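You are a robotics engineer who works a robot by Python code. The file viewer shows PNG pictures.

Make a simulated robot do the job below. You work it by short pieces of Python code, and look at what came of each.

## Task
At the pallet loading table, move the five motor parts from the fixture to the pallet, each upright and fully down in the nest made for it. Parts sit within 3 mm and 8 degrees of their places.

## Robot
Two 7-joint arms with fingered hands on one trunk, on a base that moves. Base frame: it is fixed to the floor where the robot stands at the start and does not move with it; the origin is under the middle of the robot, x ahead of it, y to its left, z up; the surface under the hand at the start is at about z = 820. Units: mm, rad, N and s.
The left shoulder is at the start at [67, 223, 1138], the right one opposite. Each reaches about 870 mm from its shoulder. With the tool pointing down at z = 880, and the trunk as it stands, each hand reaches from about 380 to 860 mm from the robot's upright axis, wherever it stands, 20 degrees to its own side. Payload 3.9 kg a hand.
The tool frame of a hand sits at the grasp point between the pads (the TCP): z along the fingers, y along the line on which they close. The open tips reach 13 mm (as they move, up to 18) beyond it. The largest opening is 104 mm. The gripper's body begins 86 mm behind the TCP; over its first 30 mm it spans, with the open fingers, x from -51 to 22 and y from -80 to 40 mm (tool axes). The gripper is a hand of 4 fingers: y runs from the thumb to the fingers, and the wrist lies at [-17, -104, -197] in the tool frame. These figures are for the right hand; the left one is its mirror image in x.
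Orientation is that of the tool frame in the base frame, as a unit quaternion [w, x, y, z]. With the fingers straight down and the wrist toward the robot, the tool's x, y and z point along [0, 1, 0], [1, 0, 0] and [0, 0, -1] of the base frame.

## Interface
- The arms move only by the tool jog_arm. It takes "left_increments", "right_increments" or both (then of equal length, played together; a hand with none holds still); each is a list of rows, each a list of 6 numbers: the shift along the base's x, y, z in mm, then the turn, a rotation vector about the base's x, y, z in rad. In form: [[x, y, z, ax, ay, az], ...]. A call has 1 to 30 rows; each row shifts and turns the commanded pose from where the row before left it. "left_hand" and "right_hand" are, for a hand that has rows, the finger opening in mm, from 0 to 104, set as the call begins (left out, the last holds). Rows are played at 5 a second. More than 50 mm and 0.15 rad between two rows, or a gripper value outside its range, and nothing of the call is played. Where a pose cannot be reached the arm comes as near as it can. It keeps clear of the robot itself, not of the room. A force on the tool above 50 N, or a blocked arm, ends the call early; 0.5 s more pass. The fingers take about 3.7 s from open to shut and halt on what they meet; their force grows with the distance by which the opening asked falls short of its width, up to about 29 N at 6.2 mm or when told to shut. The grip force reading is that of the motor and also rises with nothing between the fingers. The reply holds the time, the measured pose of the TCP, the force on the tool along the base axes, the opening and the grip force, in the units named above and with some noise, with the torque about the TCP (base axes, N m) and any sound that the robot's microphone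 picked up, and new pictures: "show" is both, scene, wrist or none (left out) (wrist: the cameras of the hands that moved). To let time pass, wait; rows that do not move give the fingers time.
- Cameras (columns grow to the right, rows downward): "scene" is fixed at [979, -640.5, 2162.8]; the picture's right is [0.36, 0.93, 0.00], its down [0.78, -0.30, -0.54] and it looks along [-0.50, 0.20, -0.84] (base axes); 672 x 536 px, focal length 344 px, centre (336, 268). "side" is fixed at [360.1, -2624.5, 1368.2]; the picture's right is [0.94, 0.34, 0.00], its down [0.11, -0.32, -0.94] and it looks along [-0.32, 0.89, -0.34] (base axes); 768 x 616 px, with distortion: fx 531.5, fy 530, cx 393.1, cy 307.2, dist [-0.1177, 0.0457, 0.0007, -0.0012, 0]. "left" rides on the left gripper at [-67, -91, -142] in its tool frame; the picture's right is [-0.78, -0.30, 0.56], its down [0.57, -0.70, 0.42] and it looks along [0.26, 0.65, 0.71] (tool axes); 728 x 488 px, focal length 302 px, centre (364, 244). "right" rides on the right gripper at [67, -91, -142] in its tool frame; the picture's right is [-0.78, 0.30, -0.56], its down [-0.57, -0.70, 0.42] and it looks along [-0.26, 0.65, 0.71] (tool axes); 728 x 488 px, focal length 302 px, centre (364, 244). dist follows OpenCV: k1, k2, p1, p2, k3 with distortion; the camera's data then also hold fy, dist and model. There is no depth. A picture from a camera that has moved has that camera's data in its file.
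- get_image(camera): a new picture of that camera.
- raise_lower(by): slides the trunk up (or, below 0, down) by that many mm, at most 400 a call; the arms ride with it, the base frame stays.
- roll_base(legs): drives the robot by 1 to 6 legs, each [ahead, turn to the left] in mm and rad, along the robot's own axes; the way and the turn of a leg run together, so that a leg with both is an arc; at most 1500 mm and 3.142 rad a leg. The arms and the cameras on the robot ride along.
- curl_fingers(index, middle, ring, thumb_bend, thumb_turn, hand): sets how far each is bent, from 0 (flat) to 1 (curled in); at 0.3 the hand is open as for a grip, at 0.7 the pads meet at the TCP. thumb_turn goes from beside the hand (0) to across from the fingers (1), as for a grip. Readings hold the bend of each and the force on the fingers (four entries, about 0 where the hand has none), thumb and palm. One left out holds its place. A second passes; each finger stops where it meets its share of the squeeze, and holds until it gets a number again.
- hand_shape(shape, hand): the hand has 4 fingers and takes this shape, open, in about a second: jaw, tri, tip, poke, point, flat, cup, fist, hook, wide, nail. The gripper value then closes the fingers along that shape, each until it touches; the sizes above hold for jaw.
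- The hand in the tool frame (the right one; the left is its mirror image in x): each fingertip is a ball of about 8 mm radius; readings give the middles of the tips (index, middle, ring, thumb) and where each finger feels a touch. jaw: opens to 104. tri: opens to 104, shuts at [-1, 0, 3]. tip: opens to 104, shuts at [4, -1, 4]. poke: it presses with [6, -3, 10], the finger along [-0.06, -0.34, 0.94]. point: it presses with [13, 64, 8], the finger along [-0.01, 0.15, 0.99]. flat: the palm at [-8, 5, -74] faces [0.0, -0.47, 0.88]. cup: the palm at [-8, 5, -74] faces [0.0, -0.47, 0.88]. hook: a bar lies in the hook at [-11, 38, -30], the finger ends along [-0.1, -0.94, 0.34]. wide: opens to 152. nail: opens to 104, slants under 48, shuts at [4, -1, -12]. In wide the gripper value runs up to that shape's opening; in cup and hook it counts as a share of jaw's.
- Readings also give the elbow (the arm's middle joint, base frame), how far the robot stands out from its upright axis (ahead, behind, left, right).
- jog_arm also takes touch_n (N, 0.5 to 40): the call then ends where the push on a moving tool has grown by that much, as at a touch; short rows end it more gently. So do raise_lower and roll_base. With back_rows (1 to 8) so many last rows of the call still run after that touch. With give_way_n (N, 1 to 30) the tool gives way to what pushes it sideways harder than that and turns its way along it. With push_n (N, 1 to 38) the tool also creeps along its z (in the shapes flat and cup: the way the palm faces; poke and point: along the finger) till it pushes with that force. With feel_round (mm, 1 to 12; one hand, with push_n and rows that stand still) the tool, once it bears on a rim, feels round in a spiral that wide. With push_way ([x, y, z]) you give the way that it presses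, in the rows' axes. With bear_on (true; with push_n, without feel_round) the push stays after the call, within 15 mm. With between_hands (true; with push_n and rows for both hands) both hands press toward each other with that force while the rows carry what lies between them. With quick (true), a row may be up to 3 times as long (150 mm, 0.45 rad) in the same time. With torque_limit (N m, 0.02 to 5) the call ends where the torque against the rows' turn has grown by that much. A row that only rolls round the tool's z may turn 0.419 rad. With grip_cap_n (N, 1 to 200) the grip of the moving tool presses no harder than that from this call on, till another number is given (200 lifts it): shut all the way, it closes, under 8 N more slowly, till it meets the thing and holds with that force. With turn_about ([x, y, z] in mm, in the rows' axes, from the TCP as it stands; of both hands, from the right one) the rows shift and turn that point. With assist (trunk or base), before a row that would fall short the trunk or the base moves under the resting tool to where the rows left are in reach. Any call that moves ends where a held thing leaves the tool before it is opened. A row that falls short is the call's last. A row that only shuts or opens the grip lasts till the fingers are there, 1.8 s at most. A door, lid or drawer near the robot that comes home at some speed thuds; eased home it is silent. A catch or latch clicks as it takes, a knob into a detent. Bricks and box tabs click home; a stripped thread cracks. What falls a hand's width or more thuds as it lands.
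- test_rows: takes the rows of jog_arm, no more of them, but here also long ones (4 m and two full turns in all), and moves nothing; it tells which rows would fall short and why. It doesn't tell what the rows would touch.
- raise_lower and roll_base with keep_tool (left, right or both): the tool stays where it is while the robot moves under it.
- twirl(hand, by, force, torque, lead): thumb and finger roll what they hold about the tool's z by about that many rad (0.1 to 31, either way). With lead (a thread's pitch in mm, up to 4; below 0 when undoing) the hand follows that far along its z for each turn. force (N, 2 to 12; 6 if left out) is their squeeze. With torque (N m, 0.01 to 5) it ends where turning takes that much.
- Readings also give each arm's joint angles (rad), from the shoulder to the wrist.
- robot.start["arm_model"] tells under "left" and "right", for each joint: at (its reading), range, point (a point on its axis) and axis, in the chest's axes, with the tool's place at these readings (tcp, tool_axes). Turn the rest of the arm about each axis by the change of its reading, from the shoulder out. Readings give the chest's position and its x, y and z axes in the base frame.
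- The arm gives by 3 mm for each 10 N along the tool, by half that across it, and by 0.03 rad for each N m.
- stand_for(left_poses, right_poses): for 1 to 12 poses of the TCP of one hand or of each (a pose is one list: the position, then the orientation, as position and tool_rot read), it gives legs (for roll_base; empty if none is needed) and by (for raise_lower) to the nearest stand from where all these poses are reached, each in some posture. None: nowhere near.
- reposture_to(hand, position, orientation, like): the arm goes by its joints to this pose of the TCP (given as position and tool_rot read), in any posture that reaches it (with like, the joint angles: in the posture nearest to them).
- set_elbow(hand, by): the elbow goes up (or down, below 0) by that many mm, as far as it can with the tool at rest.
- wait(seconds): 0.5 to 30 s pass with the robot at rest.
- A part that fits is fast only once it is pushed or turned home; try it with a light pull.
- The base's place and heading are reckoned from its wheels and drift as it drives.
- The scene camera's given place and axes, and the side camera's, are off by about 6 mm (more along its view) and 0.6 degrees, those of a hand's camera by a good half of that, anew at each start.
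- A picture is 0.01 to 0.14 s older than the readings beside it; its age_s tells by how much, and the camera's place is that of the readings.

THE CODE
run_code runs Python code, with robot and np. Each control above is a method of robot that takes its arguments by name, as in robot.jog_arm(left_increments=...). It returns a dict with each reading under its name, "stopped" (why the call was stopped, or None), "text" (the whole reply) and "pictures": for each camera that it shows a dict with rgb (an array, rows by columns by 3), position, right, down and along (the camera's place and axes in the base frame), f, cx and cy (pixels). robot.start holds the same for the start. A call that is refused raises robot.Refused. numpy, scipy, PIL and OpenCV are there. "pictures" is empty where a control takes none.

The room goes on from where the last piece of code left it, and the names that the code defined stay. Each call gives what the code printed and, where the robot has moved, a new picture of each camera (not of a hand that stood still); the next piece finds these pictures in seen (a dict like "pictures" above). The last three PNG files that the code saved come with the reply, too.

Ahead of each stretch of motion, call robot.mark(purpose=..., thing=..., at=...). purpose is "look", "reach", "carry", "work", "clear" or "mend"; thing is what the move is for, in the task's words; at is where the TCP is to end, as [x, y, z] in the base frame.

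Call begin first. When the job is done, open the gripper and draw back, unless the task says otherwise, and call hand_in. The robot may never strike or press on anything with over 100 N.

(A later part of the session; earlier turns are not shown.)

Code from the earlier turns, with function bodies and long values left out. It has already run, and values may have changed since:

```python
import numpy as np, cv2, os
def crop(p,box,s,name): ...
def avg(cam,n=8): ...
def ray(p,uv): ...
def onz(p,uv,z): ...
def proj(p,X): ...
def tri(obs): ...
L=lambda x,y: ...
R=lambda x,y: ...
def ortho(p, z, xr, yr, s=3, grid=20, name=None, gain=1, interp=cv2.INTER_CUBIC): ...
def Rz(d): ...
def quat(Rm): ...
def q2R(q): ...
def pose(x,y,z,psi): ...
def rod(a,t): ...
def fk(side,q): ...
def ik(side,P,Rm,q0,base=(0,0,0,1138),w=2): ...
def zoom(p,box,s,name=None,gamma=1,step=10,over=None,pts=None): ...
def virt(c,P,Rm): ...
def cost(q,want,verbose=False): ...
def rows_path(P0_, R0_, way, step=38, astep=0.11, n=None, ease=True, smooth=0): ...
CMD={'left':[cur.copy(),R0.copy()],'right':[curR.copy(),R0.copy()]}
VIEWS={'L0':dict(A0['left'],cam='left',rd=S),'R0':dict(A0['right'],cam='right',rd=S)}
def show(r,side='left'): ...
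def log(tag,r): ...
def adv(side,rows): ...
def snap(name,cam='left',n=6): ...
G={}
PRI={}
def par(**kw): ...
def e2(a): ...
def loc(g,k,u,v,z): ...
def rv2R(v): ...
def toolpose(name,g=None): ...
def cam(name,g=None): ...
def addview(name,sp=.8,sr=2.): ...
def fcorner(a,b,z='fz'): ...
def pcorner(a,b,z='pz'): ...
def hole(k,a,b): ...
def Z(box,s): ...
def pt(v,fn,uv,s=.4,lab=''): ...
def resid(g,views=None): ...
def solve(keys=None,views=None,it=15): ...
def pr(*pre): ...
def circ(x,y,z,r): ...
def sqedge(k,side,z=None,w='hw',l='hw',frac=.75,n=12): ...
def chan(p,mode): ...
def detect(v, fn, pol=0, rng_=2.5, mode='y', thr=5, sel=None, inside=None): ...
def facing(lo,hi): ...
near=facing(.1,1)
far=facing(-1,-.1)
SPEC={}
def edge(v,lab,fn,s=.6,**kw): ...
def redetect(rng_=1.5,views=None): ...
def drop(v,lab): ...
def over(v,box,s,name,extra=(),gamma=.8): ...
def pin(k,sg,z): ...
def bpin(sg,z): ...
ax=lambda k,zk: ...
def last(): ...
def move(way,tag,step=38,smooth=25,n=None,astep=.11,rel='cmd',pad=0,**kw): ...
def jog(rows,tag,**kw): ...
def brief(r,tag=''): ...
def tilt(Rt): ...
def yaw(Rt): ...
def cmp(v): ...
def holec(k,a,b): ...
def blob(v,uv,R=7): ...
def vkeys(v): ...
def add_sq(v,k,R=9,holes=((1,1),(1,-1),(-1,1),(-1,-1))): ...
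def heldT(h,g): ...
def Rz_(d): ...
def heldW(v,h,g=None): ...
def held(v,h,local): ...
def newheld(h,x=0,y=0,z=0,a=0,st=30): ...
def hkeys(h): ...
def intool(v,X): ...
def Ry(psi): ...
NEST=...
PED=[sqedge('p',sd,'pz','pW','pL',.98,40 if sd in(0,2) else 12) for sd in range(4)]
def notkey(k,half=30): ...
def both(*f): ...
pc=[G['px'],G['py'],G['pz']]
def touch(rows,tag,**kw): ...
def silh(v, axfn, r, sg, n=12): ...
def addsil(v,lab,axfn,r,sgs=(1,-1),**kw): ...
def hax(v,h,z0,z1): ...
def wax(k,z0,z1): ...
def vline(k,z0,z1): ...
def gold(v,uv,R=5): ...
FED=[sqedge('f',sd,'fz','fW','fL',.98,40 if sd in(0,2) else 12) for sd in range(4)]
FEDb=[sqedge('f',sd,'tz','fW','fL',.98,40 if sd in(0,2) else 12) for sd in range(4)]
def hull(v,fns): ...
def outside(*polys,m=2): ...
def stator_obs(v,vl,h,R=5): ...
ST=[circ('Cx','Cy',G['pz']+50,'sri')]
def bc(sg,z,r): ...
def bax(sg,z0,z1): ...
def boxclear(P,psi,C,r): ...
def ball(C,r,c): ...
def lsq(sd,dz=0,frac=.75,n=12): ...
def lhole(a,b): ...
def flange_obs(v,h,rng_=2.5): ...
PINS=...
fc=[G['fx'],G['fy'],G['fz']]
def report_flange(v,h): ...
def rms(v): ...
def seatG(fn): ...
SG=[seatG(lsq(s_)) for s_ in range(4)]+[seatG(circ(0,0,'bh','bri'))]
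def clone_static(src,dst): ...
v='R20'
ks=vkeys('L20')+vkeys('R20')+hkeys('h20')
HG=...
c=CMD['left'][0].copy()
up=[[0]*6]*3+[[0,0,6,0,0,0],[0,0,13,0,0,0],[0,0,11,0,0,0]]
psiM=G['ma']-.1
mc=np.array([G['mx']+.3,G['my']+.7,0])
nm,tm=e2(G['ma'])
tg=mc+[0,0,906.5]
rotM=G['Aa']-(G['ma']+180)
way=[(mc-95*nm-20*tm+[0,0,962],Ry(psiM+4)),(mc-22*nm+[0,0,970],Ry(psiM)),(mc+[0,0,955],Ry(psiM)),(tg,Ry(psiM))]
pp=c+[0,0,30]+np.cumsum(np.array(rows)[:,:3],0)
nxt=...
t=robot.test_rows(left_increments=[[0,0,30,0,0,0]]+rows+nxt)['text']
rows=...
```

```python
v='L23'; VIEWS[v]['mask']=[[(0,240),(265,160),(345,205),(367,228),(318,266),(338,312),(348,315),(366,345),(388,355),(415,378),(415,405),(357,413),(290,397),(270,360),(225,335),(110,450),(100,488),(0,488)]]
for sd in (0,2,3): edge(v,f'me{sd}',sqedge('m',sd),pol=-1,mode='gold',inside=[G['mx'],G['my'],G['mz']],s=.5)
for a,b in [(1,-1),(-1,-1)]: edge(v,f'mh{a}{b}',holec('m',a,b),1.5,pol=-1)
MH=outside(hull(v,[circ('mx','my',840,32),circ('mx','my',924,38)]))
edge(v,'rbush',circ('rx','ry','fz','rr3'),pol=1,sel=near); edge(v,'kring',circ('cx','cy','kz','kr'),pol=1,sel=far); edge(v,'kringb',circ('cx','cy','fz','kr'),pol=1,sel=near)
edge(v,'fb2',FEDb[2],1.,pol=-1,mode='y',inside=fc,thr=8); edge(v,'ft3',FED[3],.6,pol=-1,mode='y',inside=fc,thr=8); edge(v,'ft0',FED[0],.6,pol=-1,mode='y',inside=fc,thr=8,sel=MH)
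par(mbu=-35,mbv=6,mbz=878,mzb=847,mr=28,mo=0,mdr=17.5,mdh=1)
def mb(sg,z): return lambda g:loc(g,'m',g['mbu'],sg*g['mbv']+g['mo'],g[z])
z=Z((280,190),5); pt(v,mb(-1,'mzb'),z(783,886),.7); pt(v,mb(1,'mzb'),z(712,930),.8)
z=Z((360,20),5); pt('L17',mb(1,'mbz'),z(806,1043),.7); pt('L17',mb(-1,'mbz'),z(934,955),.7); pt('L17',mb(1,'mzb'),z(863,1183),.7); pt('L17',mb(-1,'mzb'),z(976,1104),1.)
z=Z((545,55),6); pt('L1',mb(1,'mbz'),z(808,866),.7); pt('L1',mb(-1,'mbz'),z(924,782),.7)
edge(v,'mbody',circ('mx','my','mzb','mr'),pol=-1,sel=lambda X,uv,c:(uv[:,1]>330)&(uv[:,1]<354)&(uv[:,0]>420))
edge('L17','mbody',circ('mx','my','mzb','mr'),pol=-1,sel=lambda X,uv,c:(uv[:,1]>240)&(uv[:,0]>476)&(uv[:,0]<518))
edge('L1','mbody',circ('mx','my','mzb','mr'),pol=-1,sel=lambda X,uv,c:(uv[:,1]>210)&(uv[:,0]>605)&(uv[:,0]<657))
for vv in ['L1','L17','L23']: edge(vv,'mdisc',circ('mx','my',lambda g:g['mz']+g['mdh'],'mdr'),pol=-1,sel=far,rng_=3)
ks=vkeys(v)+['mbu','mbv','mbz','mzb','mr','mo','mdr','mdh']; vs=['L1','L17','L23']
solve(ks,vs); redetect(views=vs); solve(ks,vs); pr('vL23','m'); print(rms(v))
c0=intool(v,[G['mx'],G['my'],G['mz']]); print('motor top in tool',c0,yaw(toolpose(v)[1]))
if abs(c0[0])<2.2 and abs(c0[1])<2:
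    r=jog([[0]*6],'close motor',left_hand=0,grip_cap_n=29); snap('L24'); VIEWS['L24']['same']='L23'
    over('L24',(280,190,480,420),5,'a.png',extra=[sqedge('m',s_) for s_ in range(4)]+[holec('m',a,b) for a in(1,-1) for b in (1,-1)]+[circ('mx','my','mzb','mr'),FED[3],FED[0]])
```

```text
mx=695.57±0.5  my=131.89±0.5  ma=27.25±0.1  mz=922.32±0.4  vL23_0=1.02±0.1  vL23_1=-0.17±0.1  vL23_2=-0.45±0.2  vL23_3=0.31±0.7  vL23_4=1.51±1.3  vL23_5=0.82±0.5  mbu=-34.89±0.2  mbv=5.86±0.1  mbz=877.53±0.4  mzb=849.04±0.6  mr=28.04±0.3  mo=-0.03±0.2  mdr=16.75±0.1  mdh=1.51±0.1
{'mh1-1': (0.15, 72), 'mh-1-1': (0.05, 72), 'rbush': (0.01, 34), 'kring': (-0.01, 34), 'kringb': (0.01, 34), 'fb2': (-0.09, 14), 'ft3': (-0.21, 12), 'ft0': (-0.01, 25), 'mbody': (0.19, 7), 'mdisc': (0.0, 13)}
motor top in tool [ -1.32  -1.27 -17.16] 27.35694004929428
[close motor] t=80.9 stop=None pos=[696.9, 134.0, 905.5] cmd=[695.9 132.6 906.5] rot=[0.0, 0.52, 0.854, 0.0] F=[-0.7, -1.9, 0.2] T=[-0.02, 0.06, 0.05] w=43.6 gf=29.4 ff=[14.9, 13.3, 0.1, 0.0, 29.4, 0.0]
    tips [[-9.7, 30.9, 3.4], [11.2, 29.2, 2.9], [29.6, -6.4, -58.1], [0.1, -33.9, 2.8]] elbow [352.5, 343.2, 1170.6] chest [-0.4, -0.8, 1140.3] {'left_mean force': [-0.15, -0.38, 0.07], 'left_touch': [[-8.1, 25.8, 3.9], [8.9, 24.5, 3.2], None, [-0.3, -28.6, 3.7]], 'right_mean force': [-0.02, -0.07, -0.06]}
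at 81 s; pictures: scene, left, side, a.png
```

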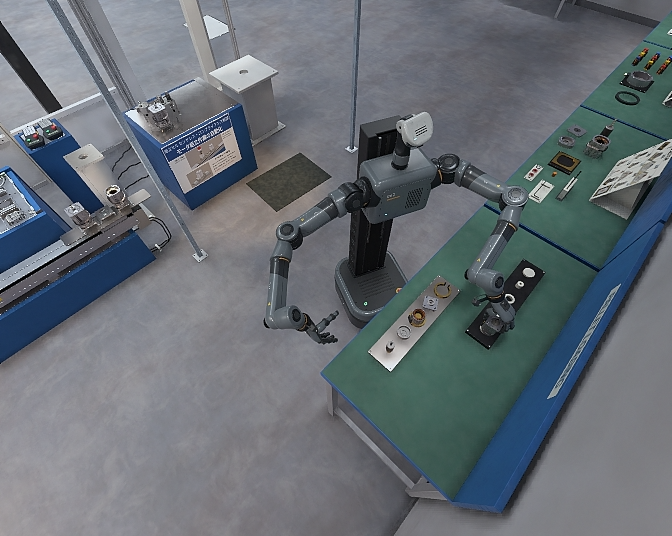

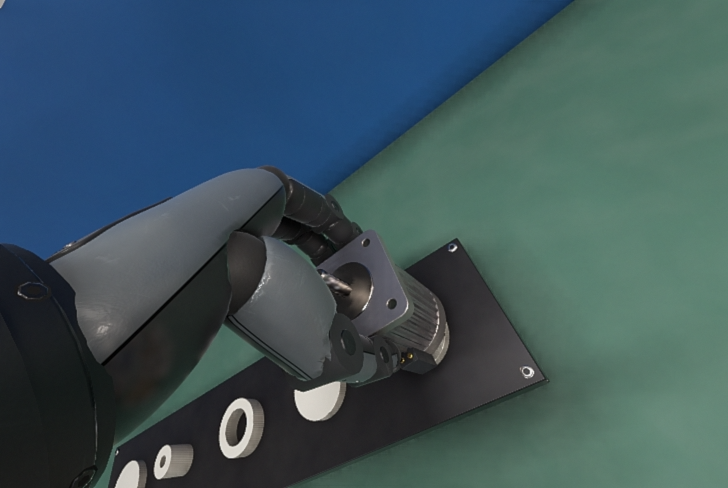

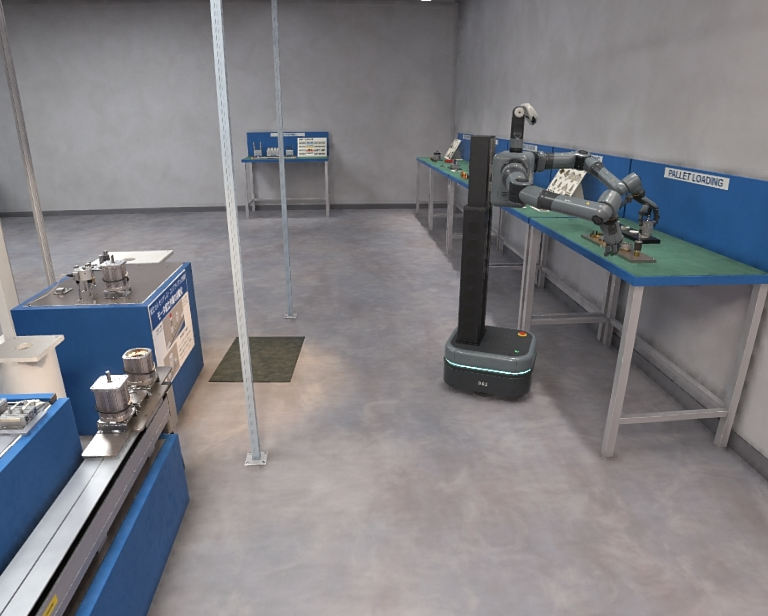

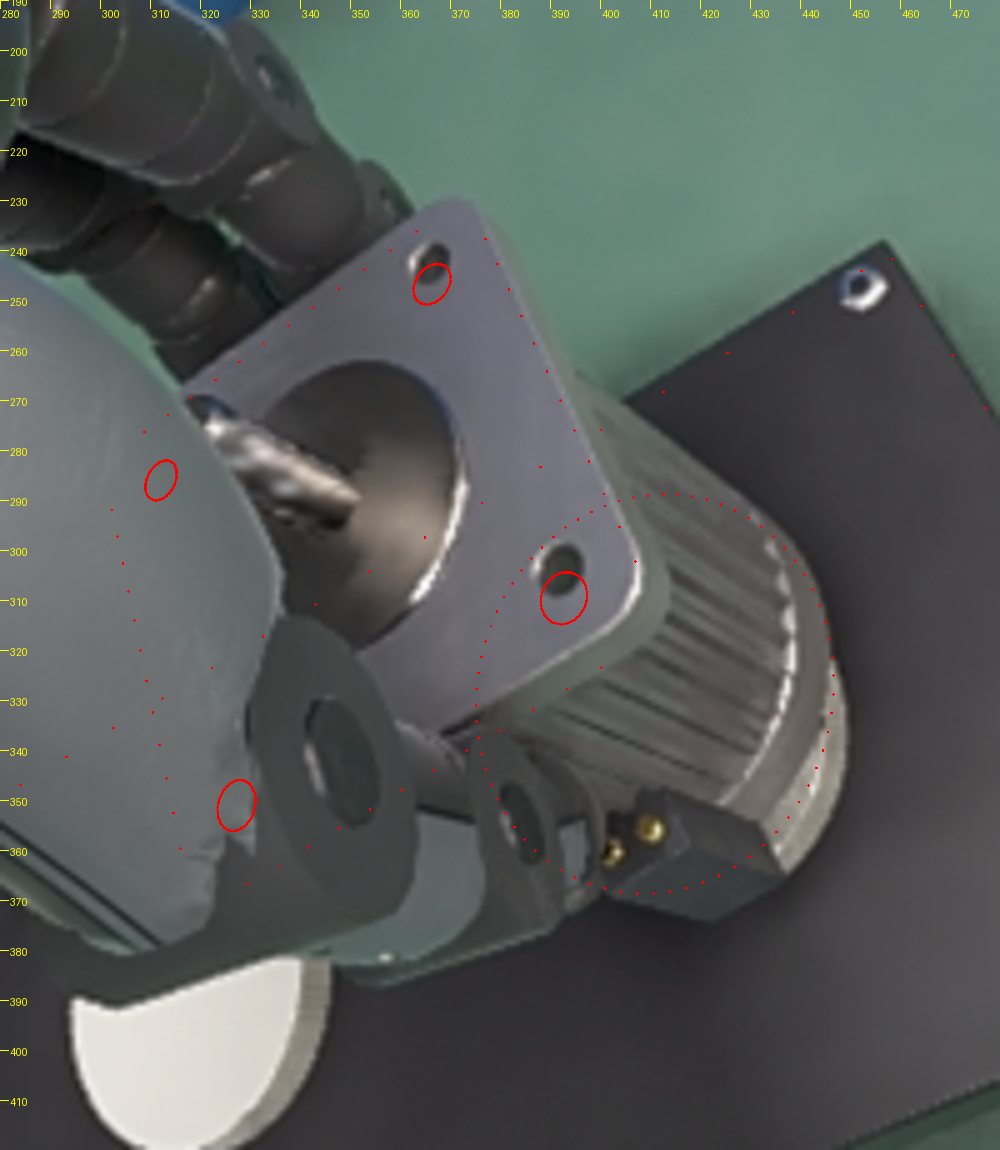

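```python
c=CMD['left'][0].copy(); psi2=psiM+rotM+.3
off=Ry(psi2)@np.array([-1.2,-.2,0]); tg=np.array([G['Ax']-off[0]+.6,G['Ay']-off[1]-.3,921.5]); print(psi2,tg)
way=[((c[0],c[1],940),Ry(psiM)),((tg[0]+22,tg[1]+7,940),Ry(psi2)),((tg[0],tg[1],933),Ry(psi2)),(tg,Ry(psi2))]
rows=[[0,0,4,0,0,0],[0,0,8,0,0,0]]+rows_path(c+[0,0,12],CMD['left'][1],way,step=20,astep=.105,smooth=10); pp=c+np.cumsum(np.array(rows)[:,:3],0); print(len(rows),pp.round(1).tolist())
t=robot.test_rows(left_increments=rows+[[0,0,-32,0,0,0]])['text']; print(t)
if t.startswith('every row'):
    robot.mark(purpose='carry',thing='motor part: assembled motor',at=[float(tg[0]),float(tg[1]),891])
    r=jog(rows,'carry motor'); snap('L25',n=10); snap('R25','right',10); cmp('L25'); print(r['right_position'],r['left_joint angles'])
    addview('L25',1.2); addview('R25',1.5); newheld('h25',-1.2,-.2,-16.7,0,st=30)
    def HMf(v,h): return [held(v,h,lsq(s_)) for s_ in range(4)]+[held(v,h,lhole(a,b)) for a in(1,-1) for b in(1,-1)]+[held(v,h,circ(0,0,lambda g:g['mzb']-g['mz'],'mr')),held(v,h,lambda g:np.array([[g['tum'],s_*g['tvm'],g['tzm']-g['mz']] for s_ in(1,-1)]+[[g['mbu'],s_*g['mbv'],g[z_]-g['mz']] for s_ in(1,-1) for z_ in('mbz','mzb')]))]
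    HM=HMf('L25','h25')
    AP=[circ((lambda s_:lambda g:pin('A',s_,'pz')(g)[0])(s_),(lambda s_:lambda g:pin('A',s_,'pz')(g)[1])(s_),z_,2.8) for s_ in(1,-1) for z_ in('pz','Apz')]
    over('L25',(280,90,560,440),4,'a.png',extra=HM+NEST[:2]+PED+AP+SG+ST)
    over('R25',(10,360,150,480),10,'b.png',extra=HM+NEST[:2]+AP)
```

```text
-65.85379358425094 [469.06  58.49 921.5 ]
23 [[695.9, 132.6, 910.5], [695.9, 132.6, 918.5], [695.9, 132.6, 925.3], [694.5, 132.1, 936.9], [684.0, 128.7, 940.0], [670.8, 124.4, 940.0], [658.2, 120.3, 940.0], [645.7, 116.1, 940.0], [633.1, 112.0, 940.0], [620.6, 107.9, 940.0], [607.3, 103.6, 940.0], [594.8, 99.5, 940.0], [582.2, 95.4, 940.0], [569.7, 91.2, 940.0], [556.5, 86.9, 940.0], [543.9, 82.8, 940.0], [531.4, 78.7, 940.0], [518.8, 74.6, 940.0], [506.3, 70.5, 940.0], [492.8, 66.1, 939.6], [477.0, 61.0, 935.5], [469.7, 58.7, 927.7], [469.1, 58.5, 921.5]]
every row is in reach
left fingertips at the last pose, as now bent (base frame): [[471.0, 28.0, 884.0], [490.0, 38.0, 885.0], [492.0, 79.0, 947.0], [454.0, 91.0, 885.0]]
[carry motor] t=85.9 stop=None pos=[468.1, 61.0, 919.5] cmd=[469.1  58.5 921.5] rot=[0.0, 0.977, 0.213, 0.0] F=[0.4, 0.2, -7.4] T=[-0.02, 0.04, 0.01] w=41.5 gf=28.8 ff=[15.4, 13.3, 0.0, 0.0, 28.4, 0.0]
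    tips [[-9.7, 30.9, 3.4], [11.7, 29.3, 4.2], [29.9, -3.7, -64.1], [0.1, -33.9, 2.8]] elbow [256.9, 448.8, 1216.2] chest [0.5, -0.5, 1140.7] {'left_touch': [[-10.1, 26.3, 4.4], [9.3, 25.2, 4.0], None, [-1.1, -29.4, 2.5]]}
L25 rd [468.1, 61.0, 919.5] [0. 0.] -65.4 | pic [-1.2  -0.24  0.07] [1.  2.7] -65.42 | fk [-0.21 -0.86 -0.03] [-0.8  0.3] -65.36 | cmd [ 0.96 -2.51  2.  ]
[490.1, -453.1, 938.3] [1.478, 1.358, -1.573, 2.347, 1.426, -0.618, 0.222]
at 86 s; pictures: scene, left, side, a.png, b.png
```

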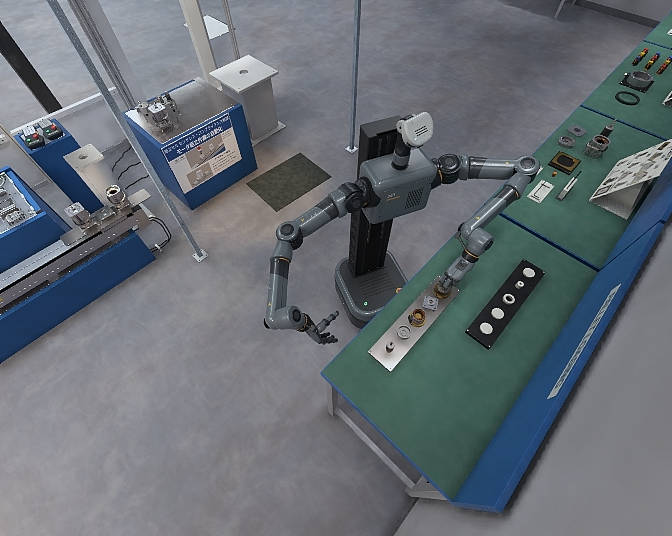

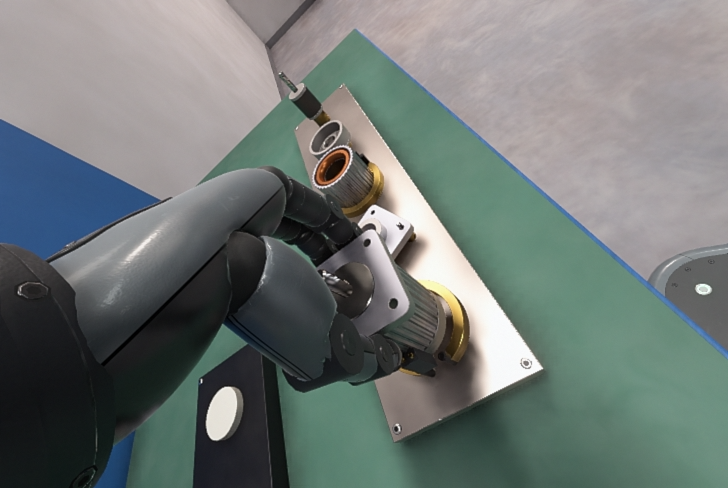

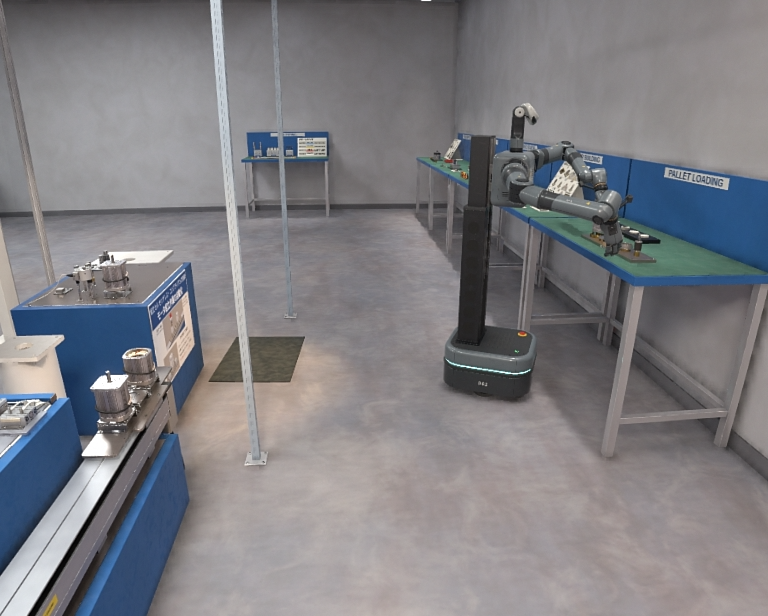

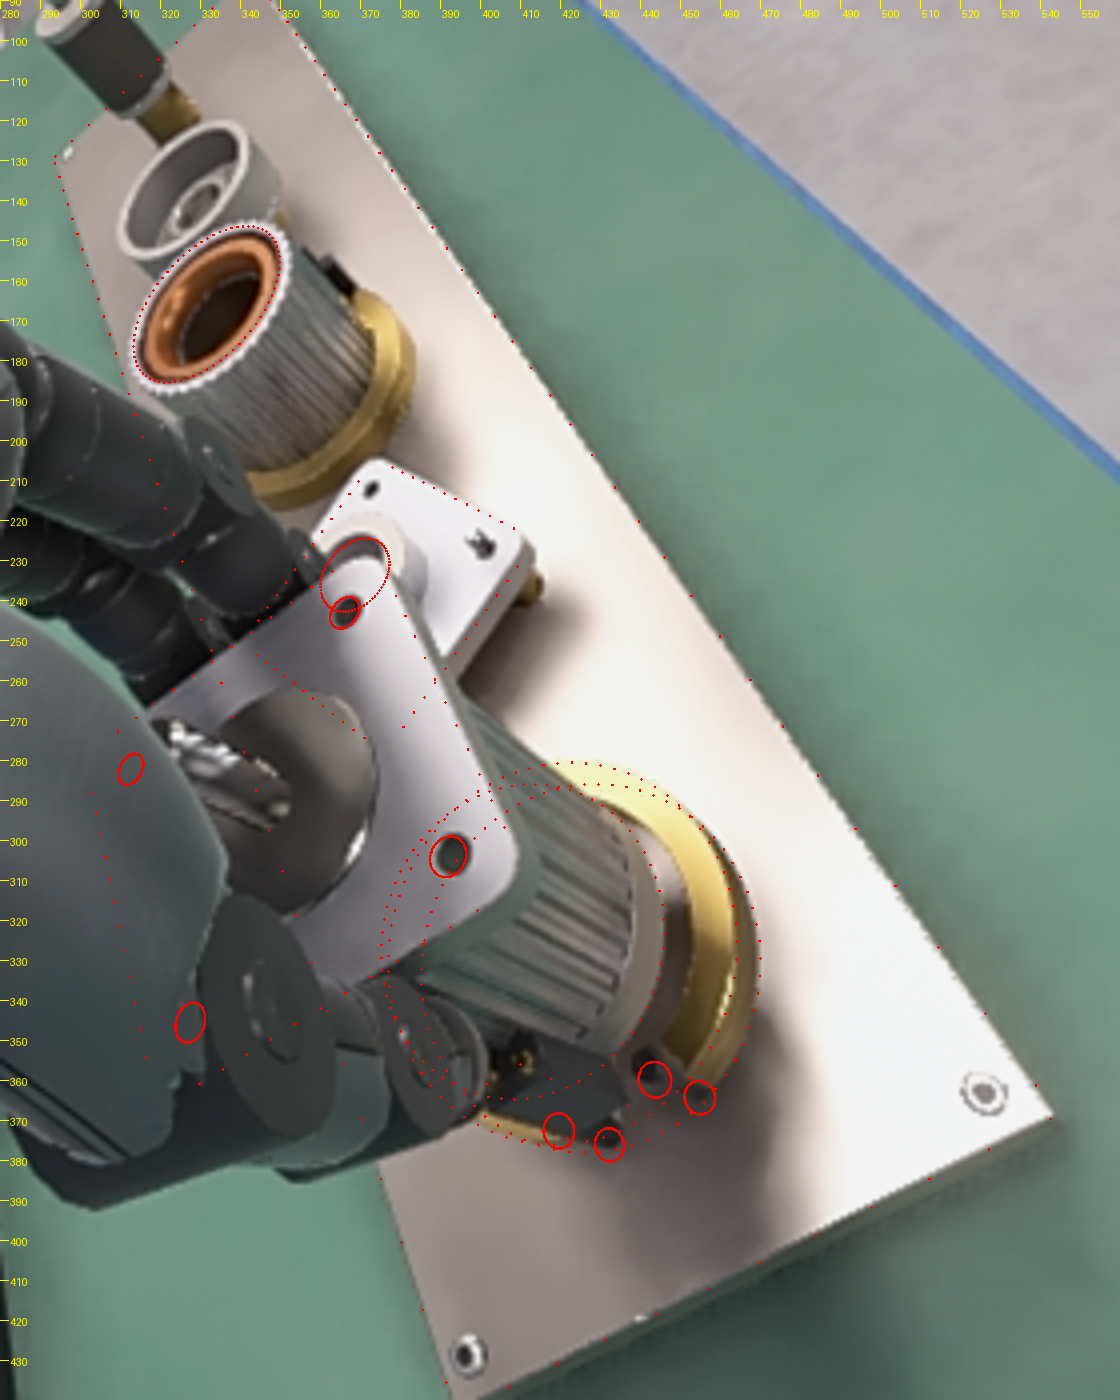

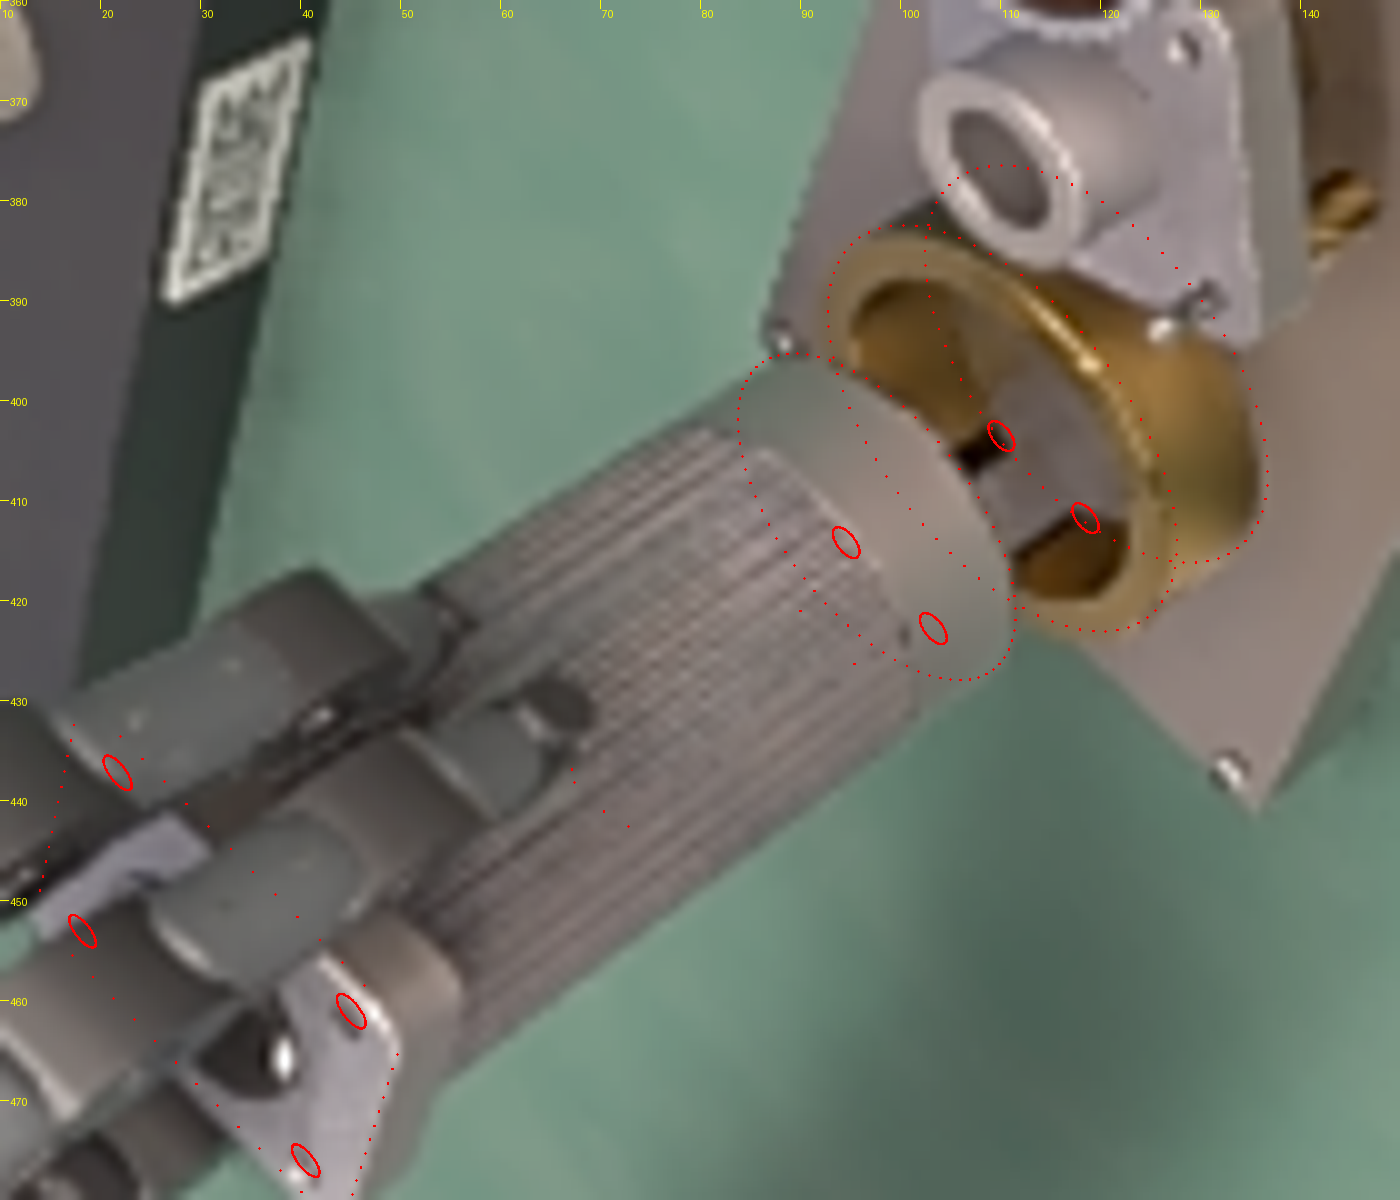

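```python
v='L25'; VIEWS[v]['mask']=[[(0,240),(265,160),(345,205),(362,232),(316,266),(338,312),(348,315),(362,335),(385,335),(404,357),(402,370),(357,388),(290,395),(270,360),(225,335),(110,450),(100,488),(0,488)]]
PRI['Apu']=(31.6,.7)
def motor_view(v,vr,h):
    HM=HMf(v,h); MH=outside(hull(v,HM+[held(v,h,[[a*27.5,b*27.5,-3] for a in(1,-1) for b in(1,-1)])]))
    edge(v,'pe0',PED[0],pol=1,mode='rg',inside=pc,thr=8,sel=MH,s=.4); edge(v,'pe2',PED[2],pol=1,mode='y',inside=pc,thr=8); edge(v,'pe1',PED[1],pol=1,mode='y',inside=pc,thr=8)
    edge(v,'pstat',circ('Sx','Sy','Sz','sri'),pol=-1,mode='b'); edge(v,'Cbot',circ('Cx','Cy','pz','Cr'),pol=-1,mode='b',sel=both(near,notkey('C'),outside(hull(v,SG))))
    edge(v,'Abot',circ('Ax','Ay','pz','Ar'),.4,pol=-1,mode='b',sel=both(near,notkey('A',25),MH)); edge(v,'Atop',circ('Ax','Ay','Az','Ar'),pol=1,mode='gold',sel=both(facing(-1,.1),notkey('A',25),MH))
    edge(v,'Atopi',circ('Ax','Ay','Az','Ari'),.4,pol=-1,mode='y',sel=both(facing(.3,1),notkey('A',32),MH))
    ins=heldW(v,h)[0]
    for sd in (0,2,3): edge(v,f'hge{sd}',held(v,h,lsq(sd)),pol=1,mode='b',inside=ins,s=.4)
    for a,b in [(1,-1),(-1,-1)]: edge(v,f'hgh{a}{b}',held(v,h,lhole(a,b)),1.5,pol=-1)
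    edge(v,'hdisc',held(v,h,circ(0,0,'mdh','mdr')),pol=-1,sel=far)
    edge(v,'hbody',held(v,h,circ(0,0,lambda g:g['mzb']-g['mz'],'mr')),.4,pol=1,sel=lambda X,uv,c:(uv[:,1]>318)&(uv[:,1]<354)&(uv[:,0]>420))
    f_=held(v,h,lambda g:np.array([g['tum'],-g['tvm'],g['tzm']-g['mz']])); pt(v,f_,gold(v,proj(cam(v),f_(G)),4),.6)
    mh=G['mzb']-G['mz']
    addsil(vr,'hs',hax(v,h,-38,mh+2),'mr',pol=1,mode='rg',s=.5)
    edge(vr,'hbody',held(v,h,circ(0,0,lambda g:g['mzb']-g['mz'],'mr')),pol=1,mode='b',sel=facing(.2,1),thr=10)
clone_static('R20','R25'); drop('R25','Bbot')
edge('R25','Atop',circ('Ax','Ay','Az','Ar'),.7,pol=1,mode='gold',sel=lambda X,uv,c:far(X,uv,c)&((uv[:,1]<394)|(uv[:,0]>114)))
motor_view('L25','R25','h25')
ks=vkeys('L25')+vkeys('R25')+hkeys('h25'); solve(ks,['L25','R25']); redetect(views=['L25','R25']); solve(ks,['L25','R25']); pr('vL25','vR25','h25','A')
def report_motor(v,h):
    o,Rw=heldW(v,h); mh=G['mzb']-G['mz']; b=o+Rw@[0,0,mh]; k=o+Rw@[-G['Apu'],0,mh]; km=(pin('A',1,'pz')(G)+pin('A',-1,'pz')(G))/2
    print('top',o,'axis',Rw[:,2]*1000,'bottom',b,'delta',round(G['Ax']-b[0],2),round(G['Ay']-b[1],2),'key',round(np.degrees(np.arctan2(-Rw[1,0],-Rw[0,0]))%360,2),round(G['Aa'],2),'key delta',(km-k)[:2])
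report_motor('L25','h25'); print(rms('L25')); print(rms('R25'))
zoom(cam('L25'),(392,325,477,390),16,'a.png',.5,over=AP+HM[-2:]); zoom(VIEWS['L25'],(392,325,477,390),16,'b.png',.5)
zoom(cam('L15'),(150,425,215,488),14,'c.png',.6,over=AP)
```

```text
Ax=467.29±0.5  Ay=58.48±0.6  Az=846.83±0.5  Ar=35.83±0.2  Ari=28.47±0.1  Aa=113.95±1.0  Apu=33.45±1.5  Apv=9.58±0.3  Apz=855.32±1.0  vL25_0=-0.40±0.1  vL25_1=0.65±0.1  vL25_2=0.22±0.2  vL25_3=-2.23±1.3  vL25_4=-1.23±1.4  vL25_5=-0.12±0.6  vR25_0=0.04±0.3  vR25_1=-0.18±0.3  vR25_2=-0.97±0.5  vR25_3=0.22±1.1  vR25_4=0.43±1.4  vR25_5=-0.29±0.8  h25_x=-1.52±0.1  h25_y=0.20±0.1  h25_z=-16.02±0.2  h25_rx=-2.43±2.6  h25_ry=2.50±2.6  h25_a=0.14±0.2
top [466.42  60.86 935.75] axis [  -1.83    2.42 1000.08] bottom [466.56  60.68 862.46] delta 0.73 -2.2 key 114.71 113.95 key delta [ 1.13 -2.02]
{'pe0': (-0.12, 17), 'pe2': (-0.3, 40), 'pe1': (-0.13, 12), 'pstat': (0.1, 72), 'Cbot': (0.31, 21), 'Abot': (-0.09, 17), 'Atop': (-0.45, 5), 'Atopi': (-0.0, 14), 'hge2': (0.06, 4), 'hge3': (0.17, 12), 'hgh1-1': (-0.07, 72), 'hgh-1-1': (-0.21, 72), 'hdisc': (-0.03, 14), 'hbody': (-0.0, 11), 'hge0': (-0.3, 3)}
{'dcapi': (-0.01, 72), 'Ebot': (-0.09, 33), 'Abot': (0.22, 12), 'pstat': (0.19, 72), 'Ctop': (-0.22, 5), 'pe0': (-0.2, 13), 'pe2': (-0.1, 39), 'pe3': (-0.09, 12), 'Atop': (-0.18, 14), 'hs1': (0.24, 12), 'hs-1': (0.36, 12), 'hbody': (0.0, 30)}
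Traceback (most recent call last):
  File "code51", line 27, in <module>
    zoom(cam('L25'),(392,325,477,390),16,'a.png',.5,over=AP+HM[-2:]); zoom(VIEWS['L25'],(392,325,477,390),16,'b.png',.5)
    ~~~~^^^^^^^^^^^^^^^^^^^^^^^^^^^^^^^^^^^^^^^^^^^^^^^^^^^^^^^^^^^^
  File "code8", line 12, in zoom
    uv=(proj(p,c)-box[:2])*s
        ~~~~^^^^^
  File "code3", line 20, in proj
    X=np.asarray(X,float)-p['position']
      ~~~~~~~~~~^^^^^^^^^
TypeError: float() argument must be a string or a real number, not 'function'
at 86 s; pictures: none, as the robot has not moved
```

```python
zoom(cam('L25'),(392,325,477,390),14,'a.png',.5,over=[f(G) for f in AP+HM[-2:]]); zoom(VIEWS['L25'],(392,325,477,390),14,'b.png',.5)
zoom(cam('L15'),(150,425,215,488),14,'c.png',.6,over=[f(G) for f in AP])
```

```text
at 86 s; pictures: a.png, b.png, c.png
```

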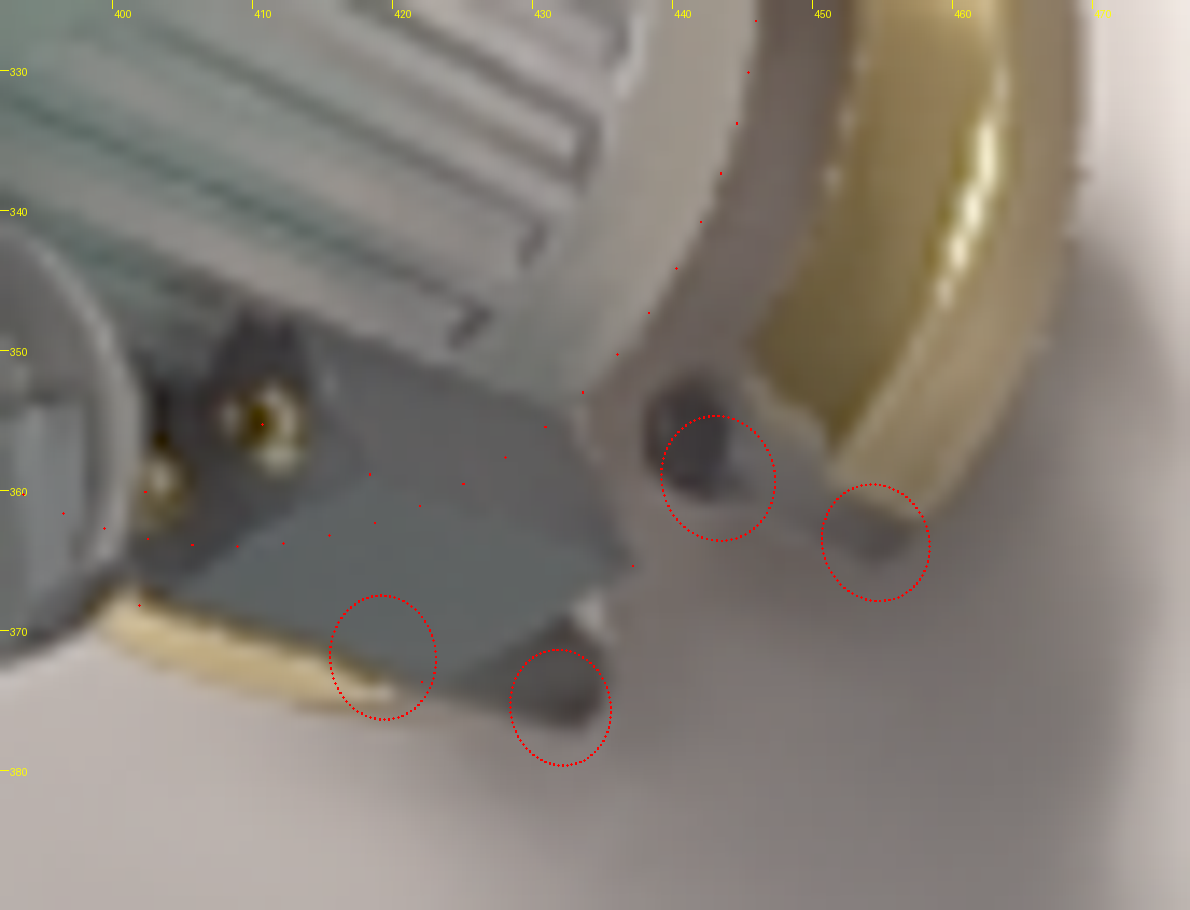

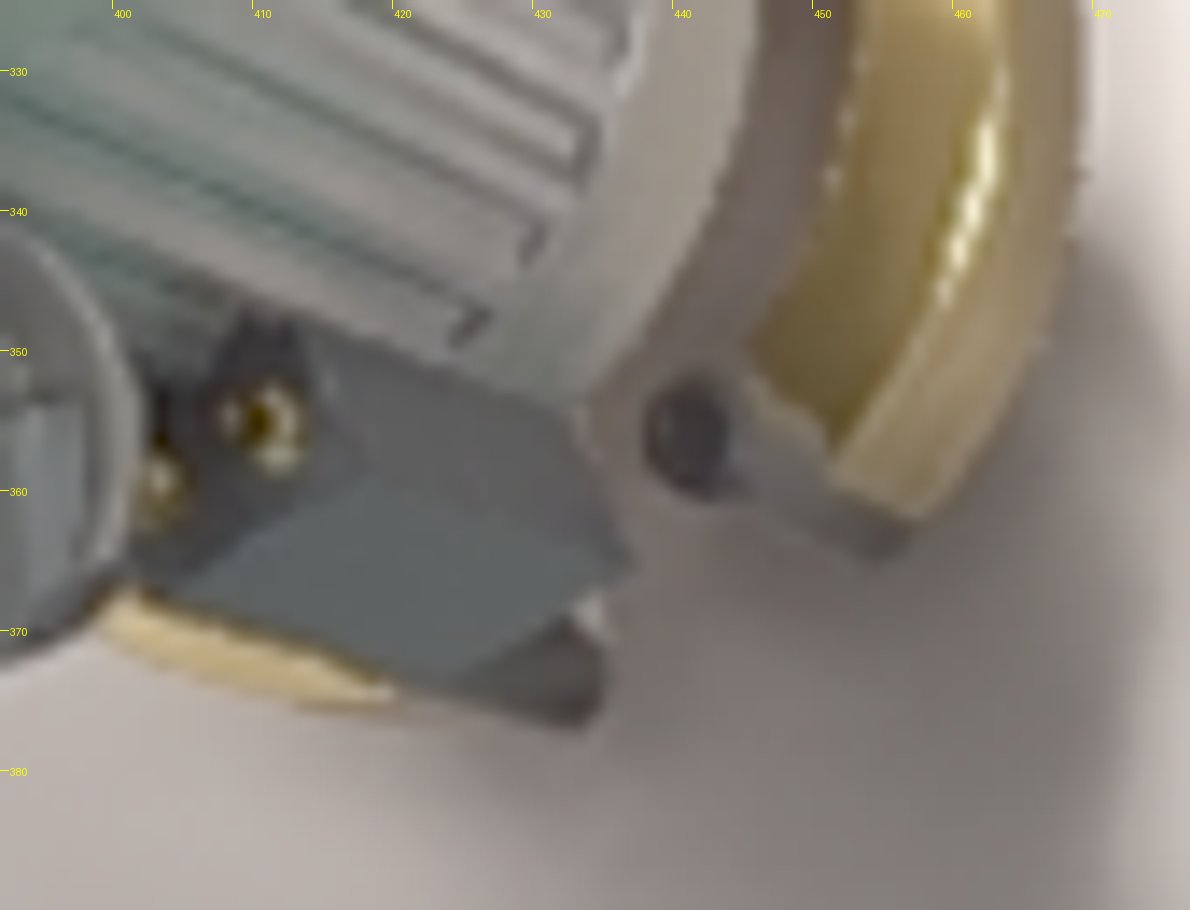

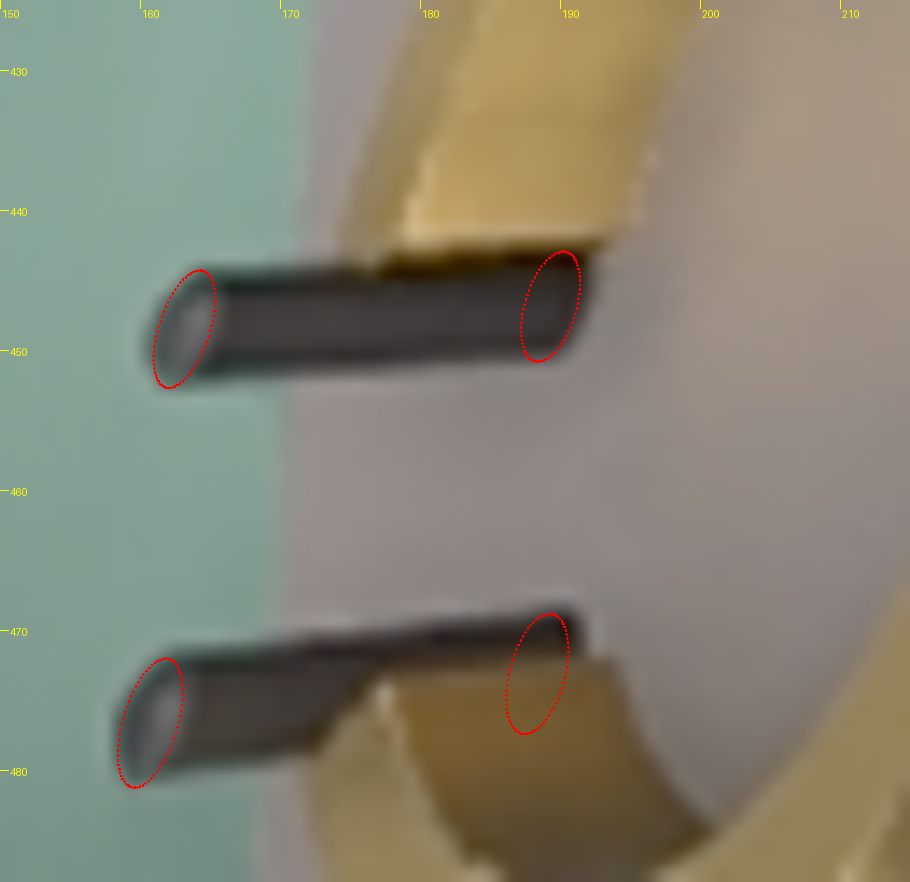

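```python
pt('L25',pin('A',1,'Apz'),(441.6,356.2),.5); pt('L25',pin('A',-1,'pz'),(431.7,372.8),.6)
par(Apr=2.8)
def pax(s_): return lambda g:np.array([pin('A',s_,'Apz')(g)-[0,0,1.5],pin('A',s_,'Apz')(g)-[0,0,7]])
for v in ['L14','L15']:
    for s_ in (1,-1): addsil(v,f'Aps{s_}',pax(s_),'Apr',pol=-1,s=.6)
solve(['Aa','Apu','Apv','Apz','Apr']); redetect(views=['L25'])
print(solve(['Aa','Apu','Apv','Apz','Apr','Ax','Ay','Az','Ar','Ari']+ks)); pr('A','h25'); report_motor('L25','h25')
```

```text
(np.float64(1219.1694890202507), 8871)
Ax=467.23±0.1  Ay=58.22±0.1  Az=847.10±0.1  Ar=35.77±0.1  Ari=28.54±0.1  Aa=114.62±0.2  Apu=31.87±0.2  Apv=9.46±0.0  Apz=856.39±0.3  h25_x=-1.48±0.1  h25_y=0.23±0.1  h25_z=-15.90±0.2  h25_rx=-2.05±2.6  h25_ry=2.56±2.6  h25_a=0.23±0.2  Apr=2.77±0.0
top [466.44  60.73 935.7 ] axis [  -1.55    1.57 1000.08] bottom [466.55  60.61 862.42] delta 0.67 -2.39 key 114.83 114.62 key delta [ 0.78 -2.34]
at 86 s; pictures: none, as the robot has not moved
```

```python
rows=[[.7,-2.25,-2,0,0,-.003]]+[[0,0,-2,0,0,0]]*9+[[0,0,-2.5,0,0,0]]*2+[[0,0,-1.5,0,0,0]]*7
r=touch(rows,'set motor',touch_n=10); snap('L26',n=8); snap('R26','right',8); cmp('L26')
VIEWS['R26']['same']='R25'; VIEWS['L26']['same']='L25'
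def seatM(fn): return lambda g:np.array([g['Ax'],g['Ay'],g['pz']+g['mz']-g['mzb']])+fn(g)@Rz(g['Aa']+180).T
SM=[seatM(lsq(s_)) for s_ in range(4)]+[seatM(lhole(a,b)) for a in(1,-1) for b in(1,-1)]
over('R26',(20,350,150,480),9,'b.png',extra=SM); over('L26',(300,215,480,400),6,'a.png',extra=SM+AP)
```

```text
[set motor] t=90.2 stop=stopped in row 19 (left hand): the force on the tool changed by as much as was asked; the commanded pose now lies on the row's line, as far along as the tool got pos=[468.6, 57.4, 892.2] cmd=[469.8  56.2 894.2] rot=[0.0, 0.978, 0.208, -0.002] F=[1.0, 0.3, -3.9] T=[0.04, 0.06, 0.03] w=41.7 gf=29.2 ff=[15.3, 13.5, 0.1, 0.1, 28.3, 0.0]
    tips [[-9.7, 30.9, 3.4], [11.7, 29.3, 4.2], [29.9, -3.7, -64.1], [0.1, -33.9, 2.8]] elbow [265.8, 444.1, 1202.0] chest [0.0, -0.6, 1140.3] {'left_touch': [[-9.4, 26.0, 3.5], [8.9, 24.3, 3.9], None, [-1.9, -29.0, 3.6]], 'stopped in row 19 (left hand)': "the force on the tool changed by as much as was asked; the commanded pose now lies on the row's line, as far along as the tool got"}
L26 rd [468.6, 57.4, 892.2] [-0.8  3.9] -65.99 | pic [-1.07  0.97  0.73] [2.3 4.6] -65.93 | fk [-0.26 -1.16 -0.02] [-0.1 -0.2] -66.07 | cmd [ 1.16 -1.16  2.  ]
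at 90 s; pictures: scene, left, side, b.png, a.png
```

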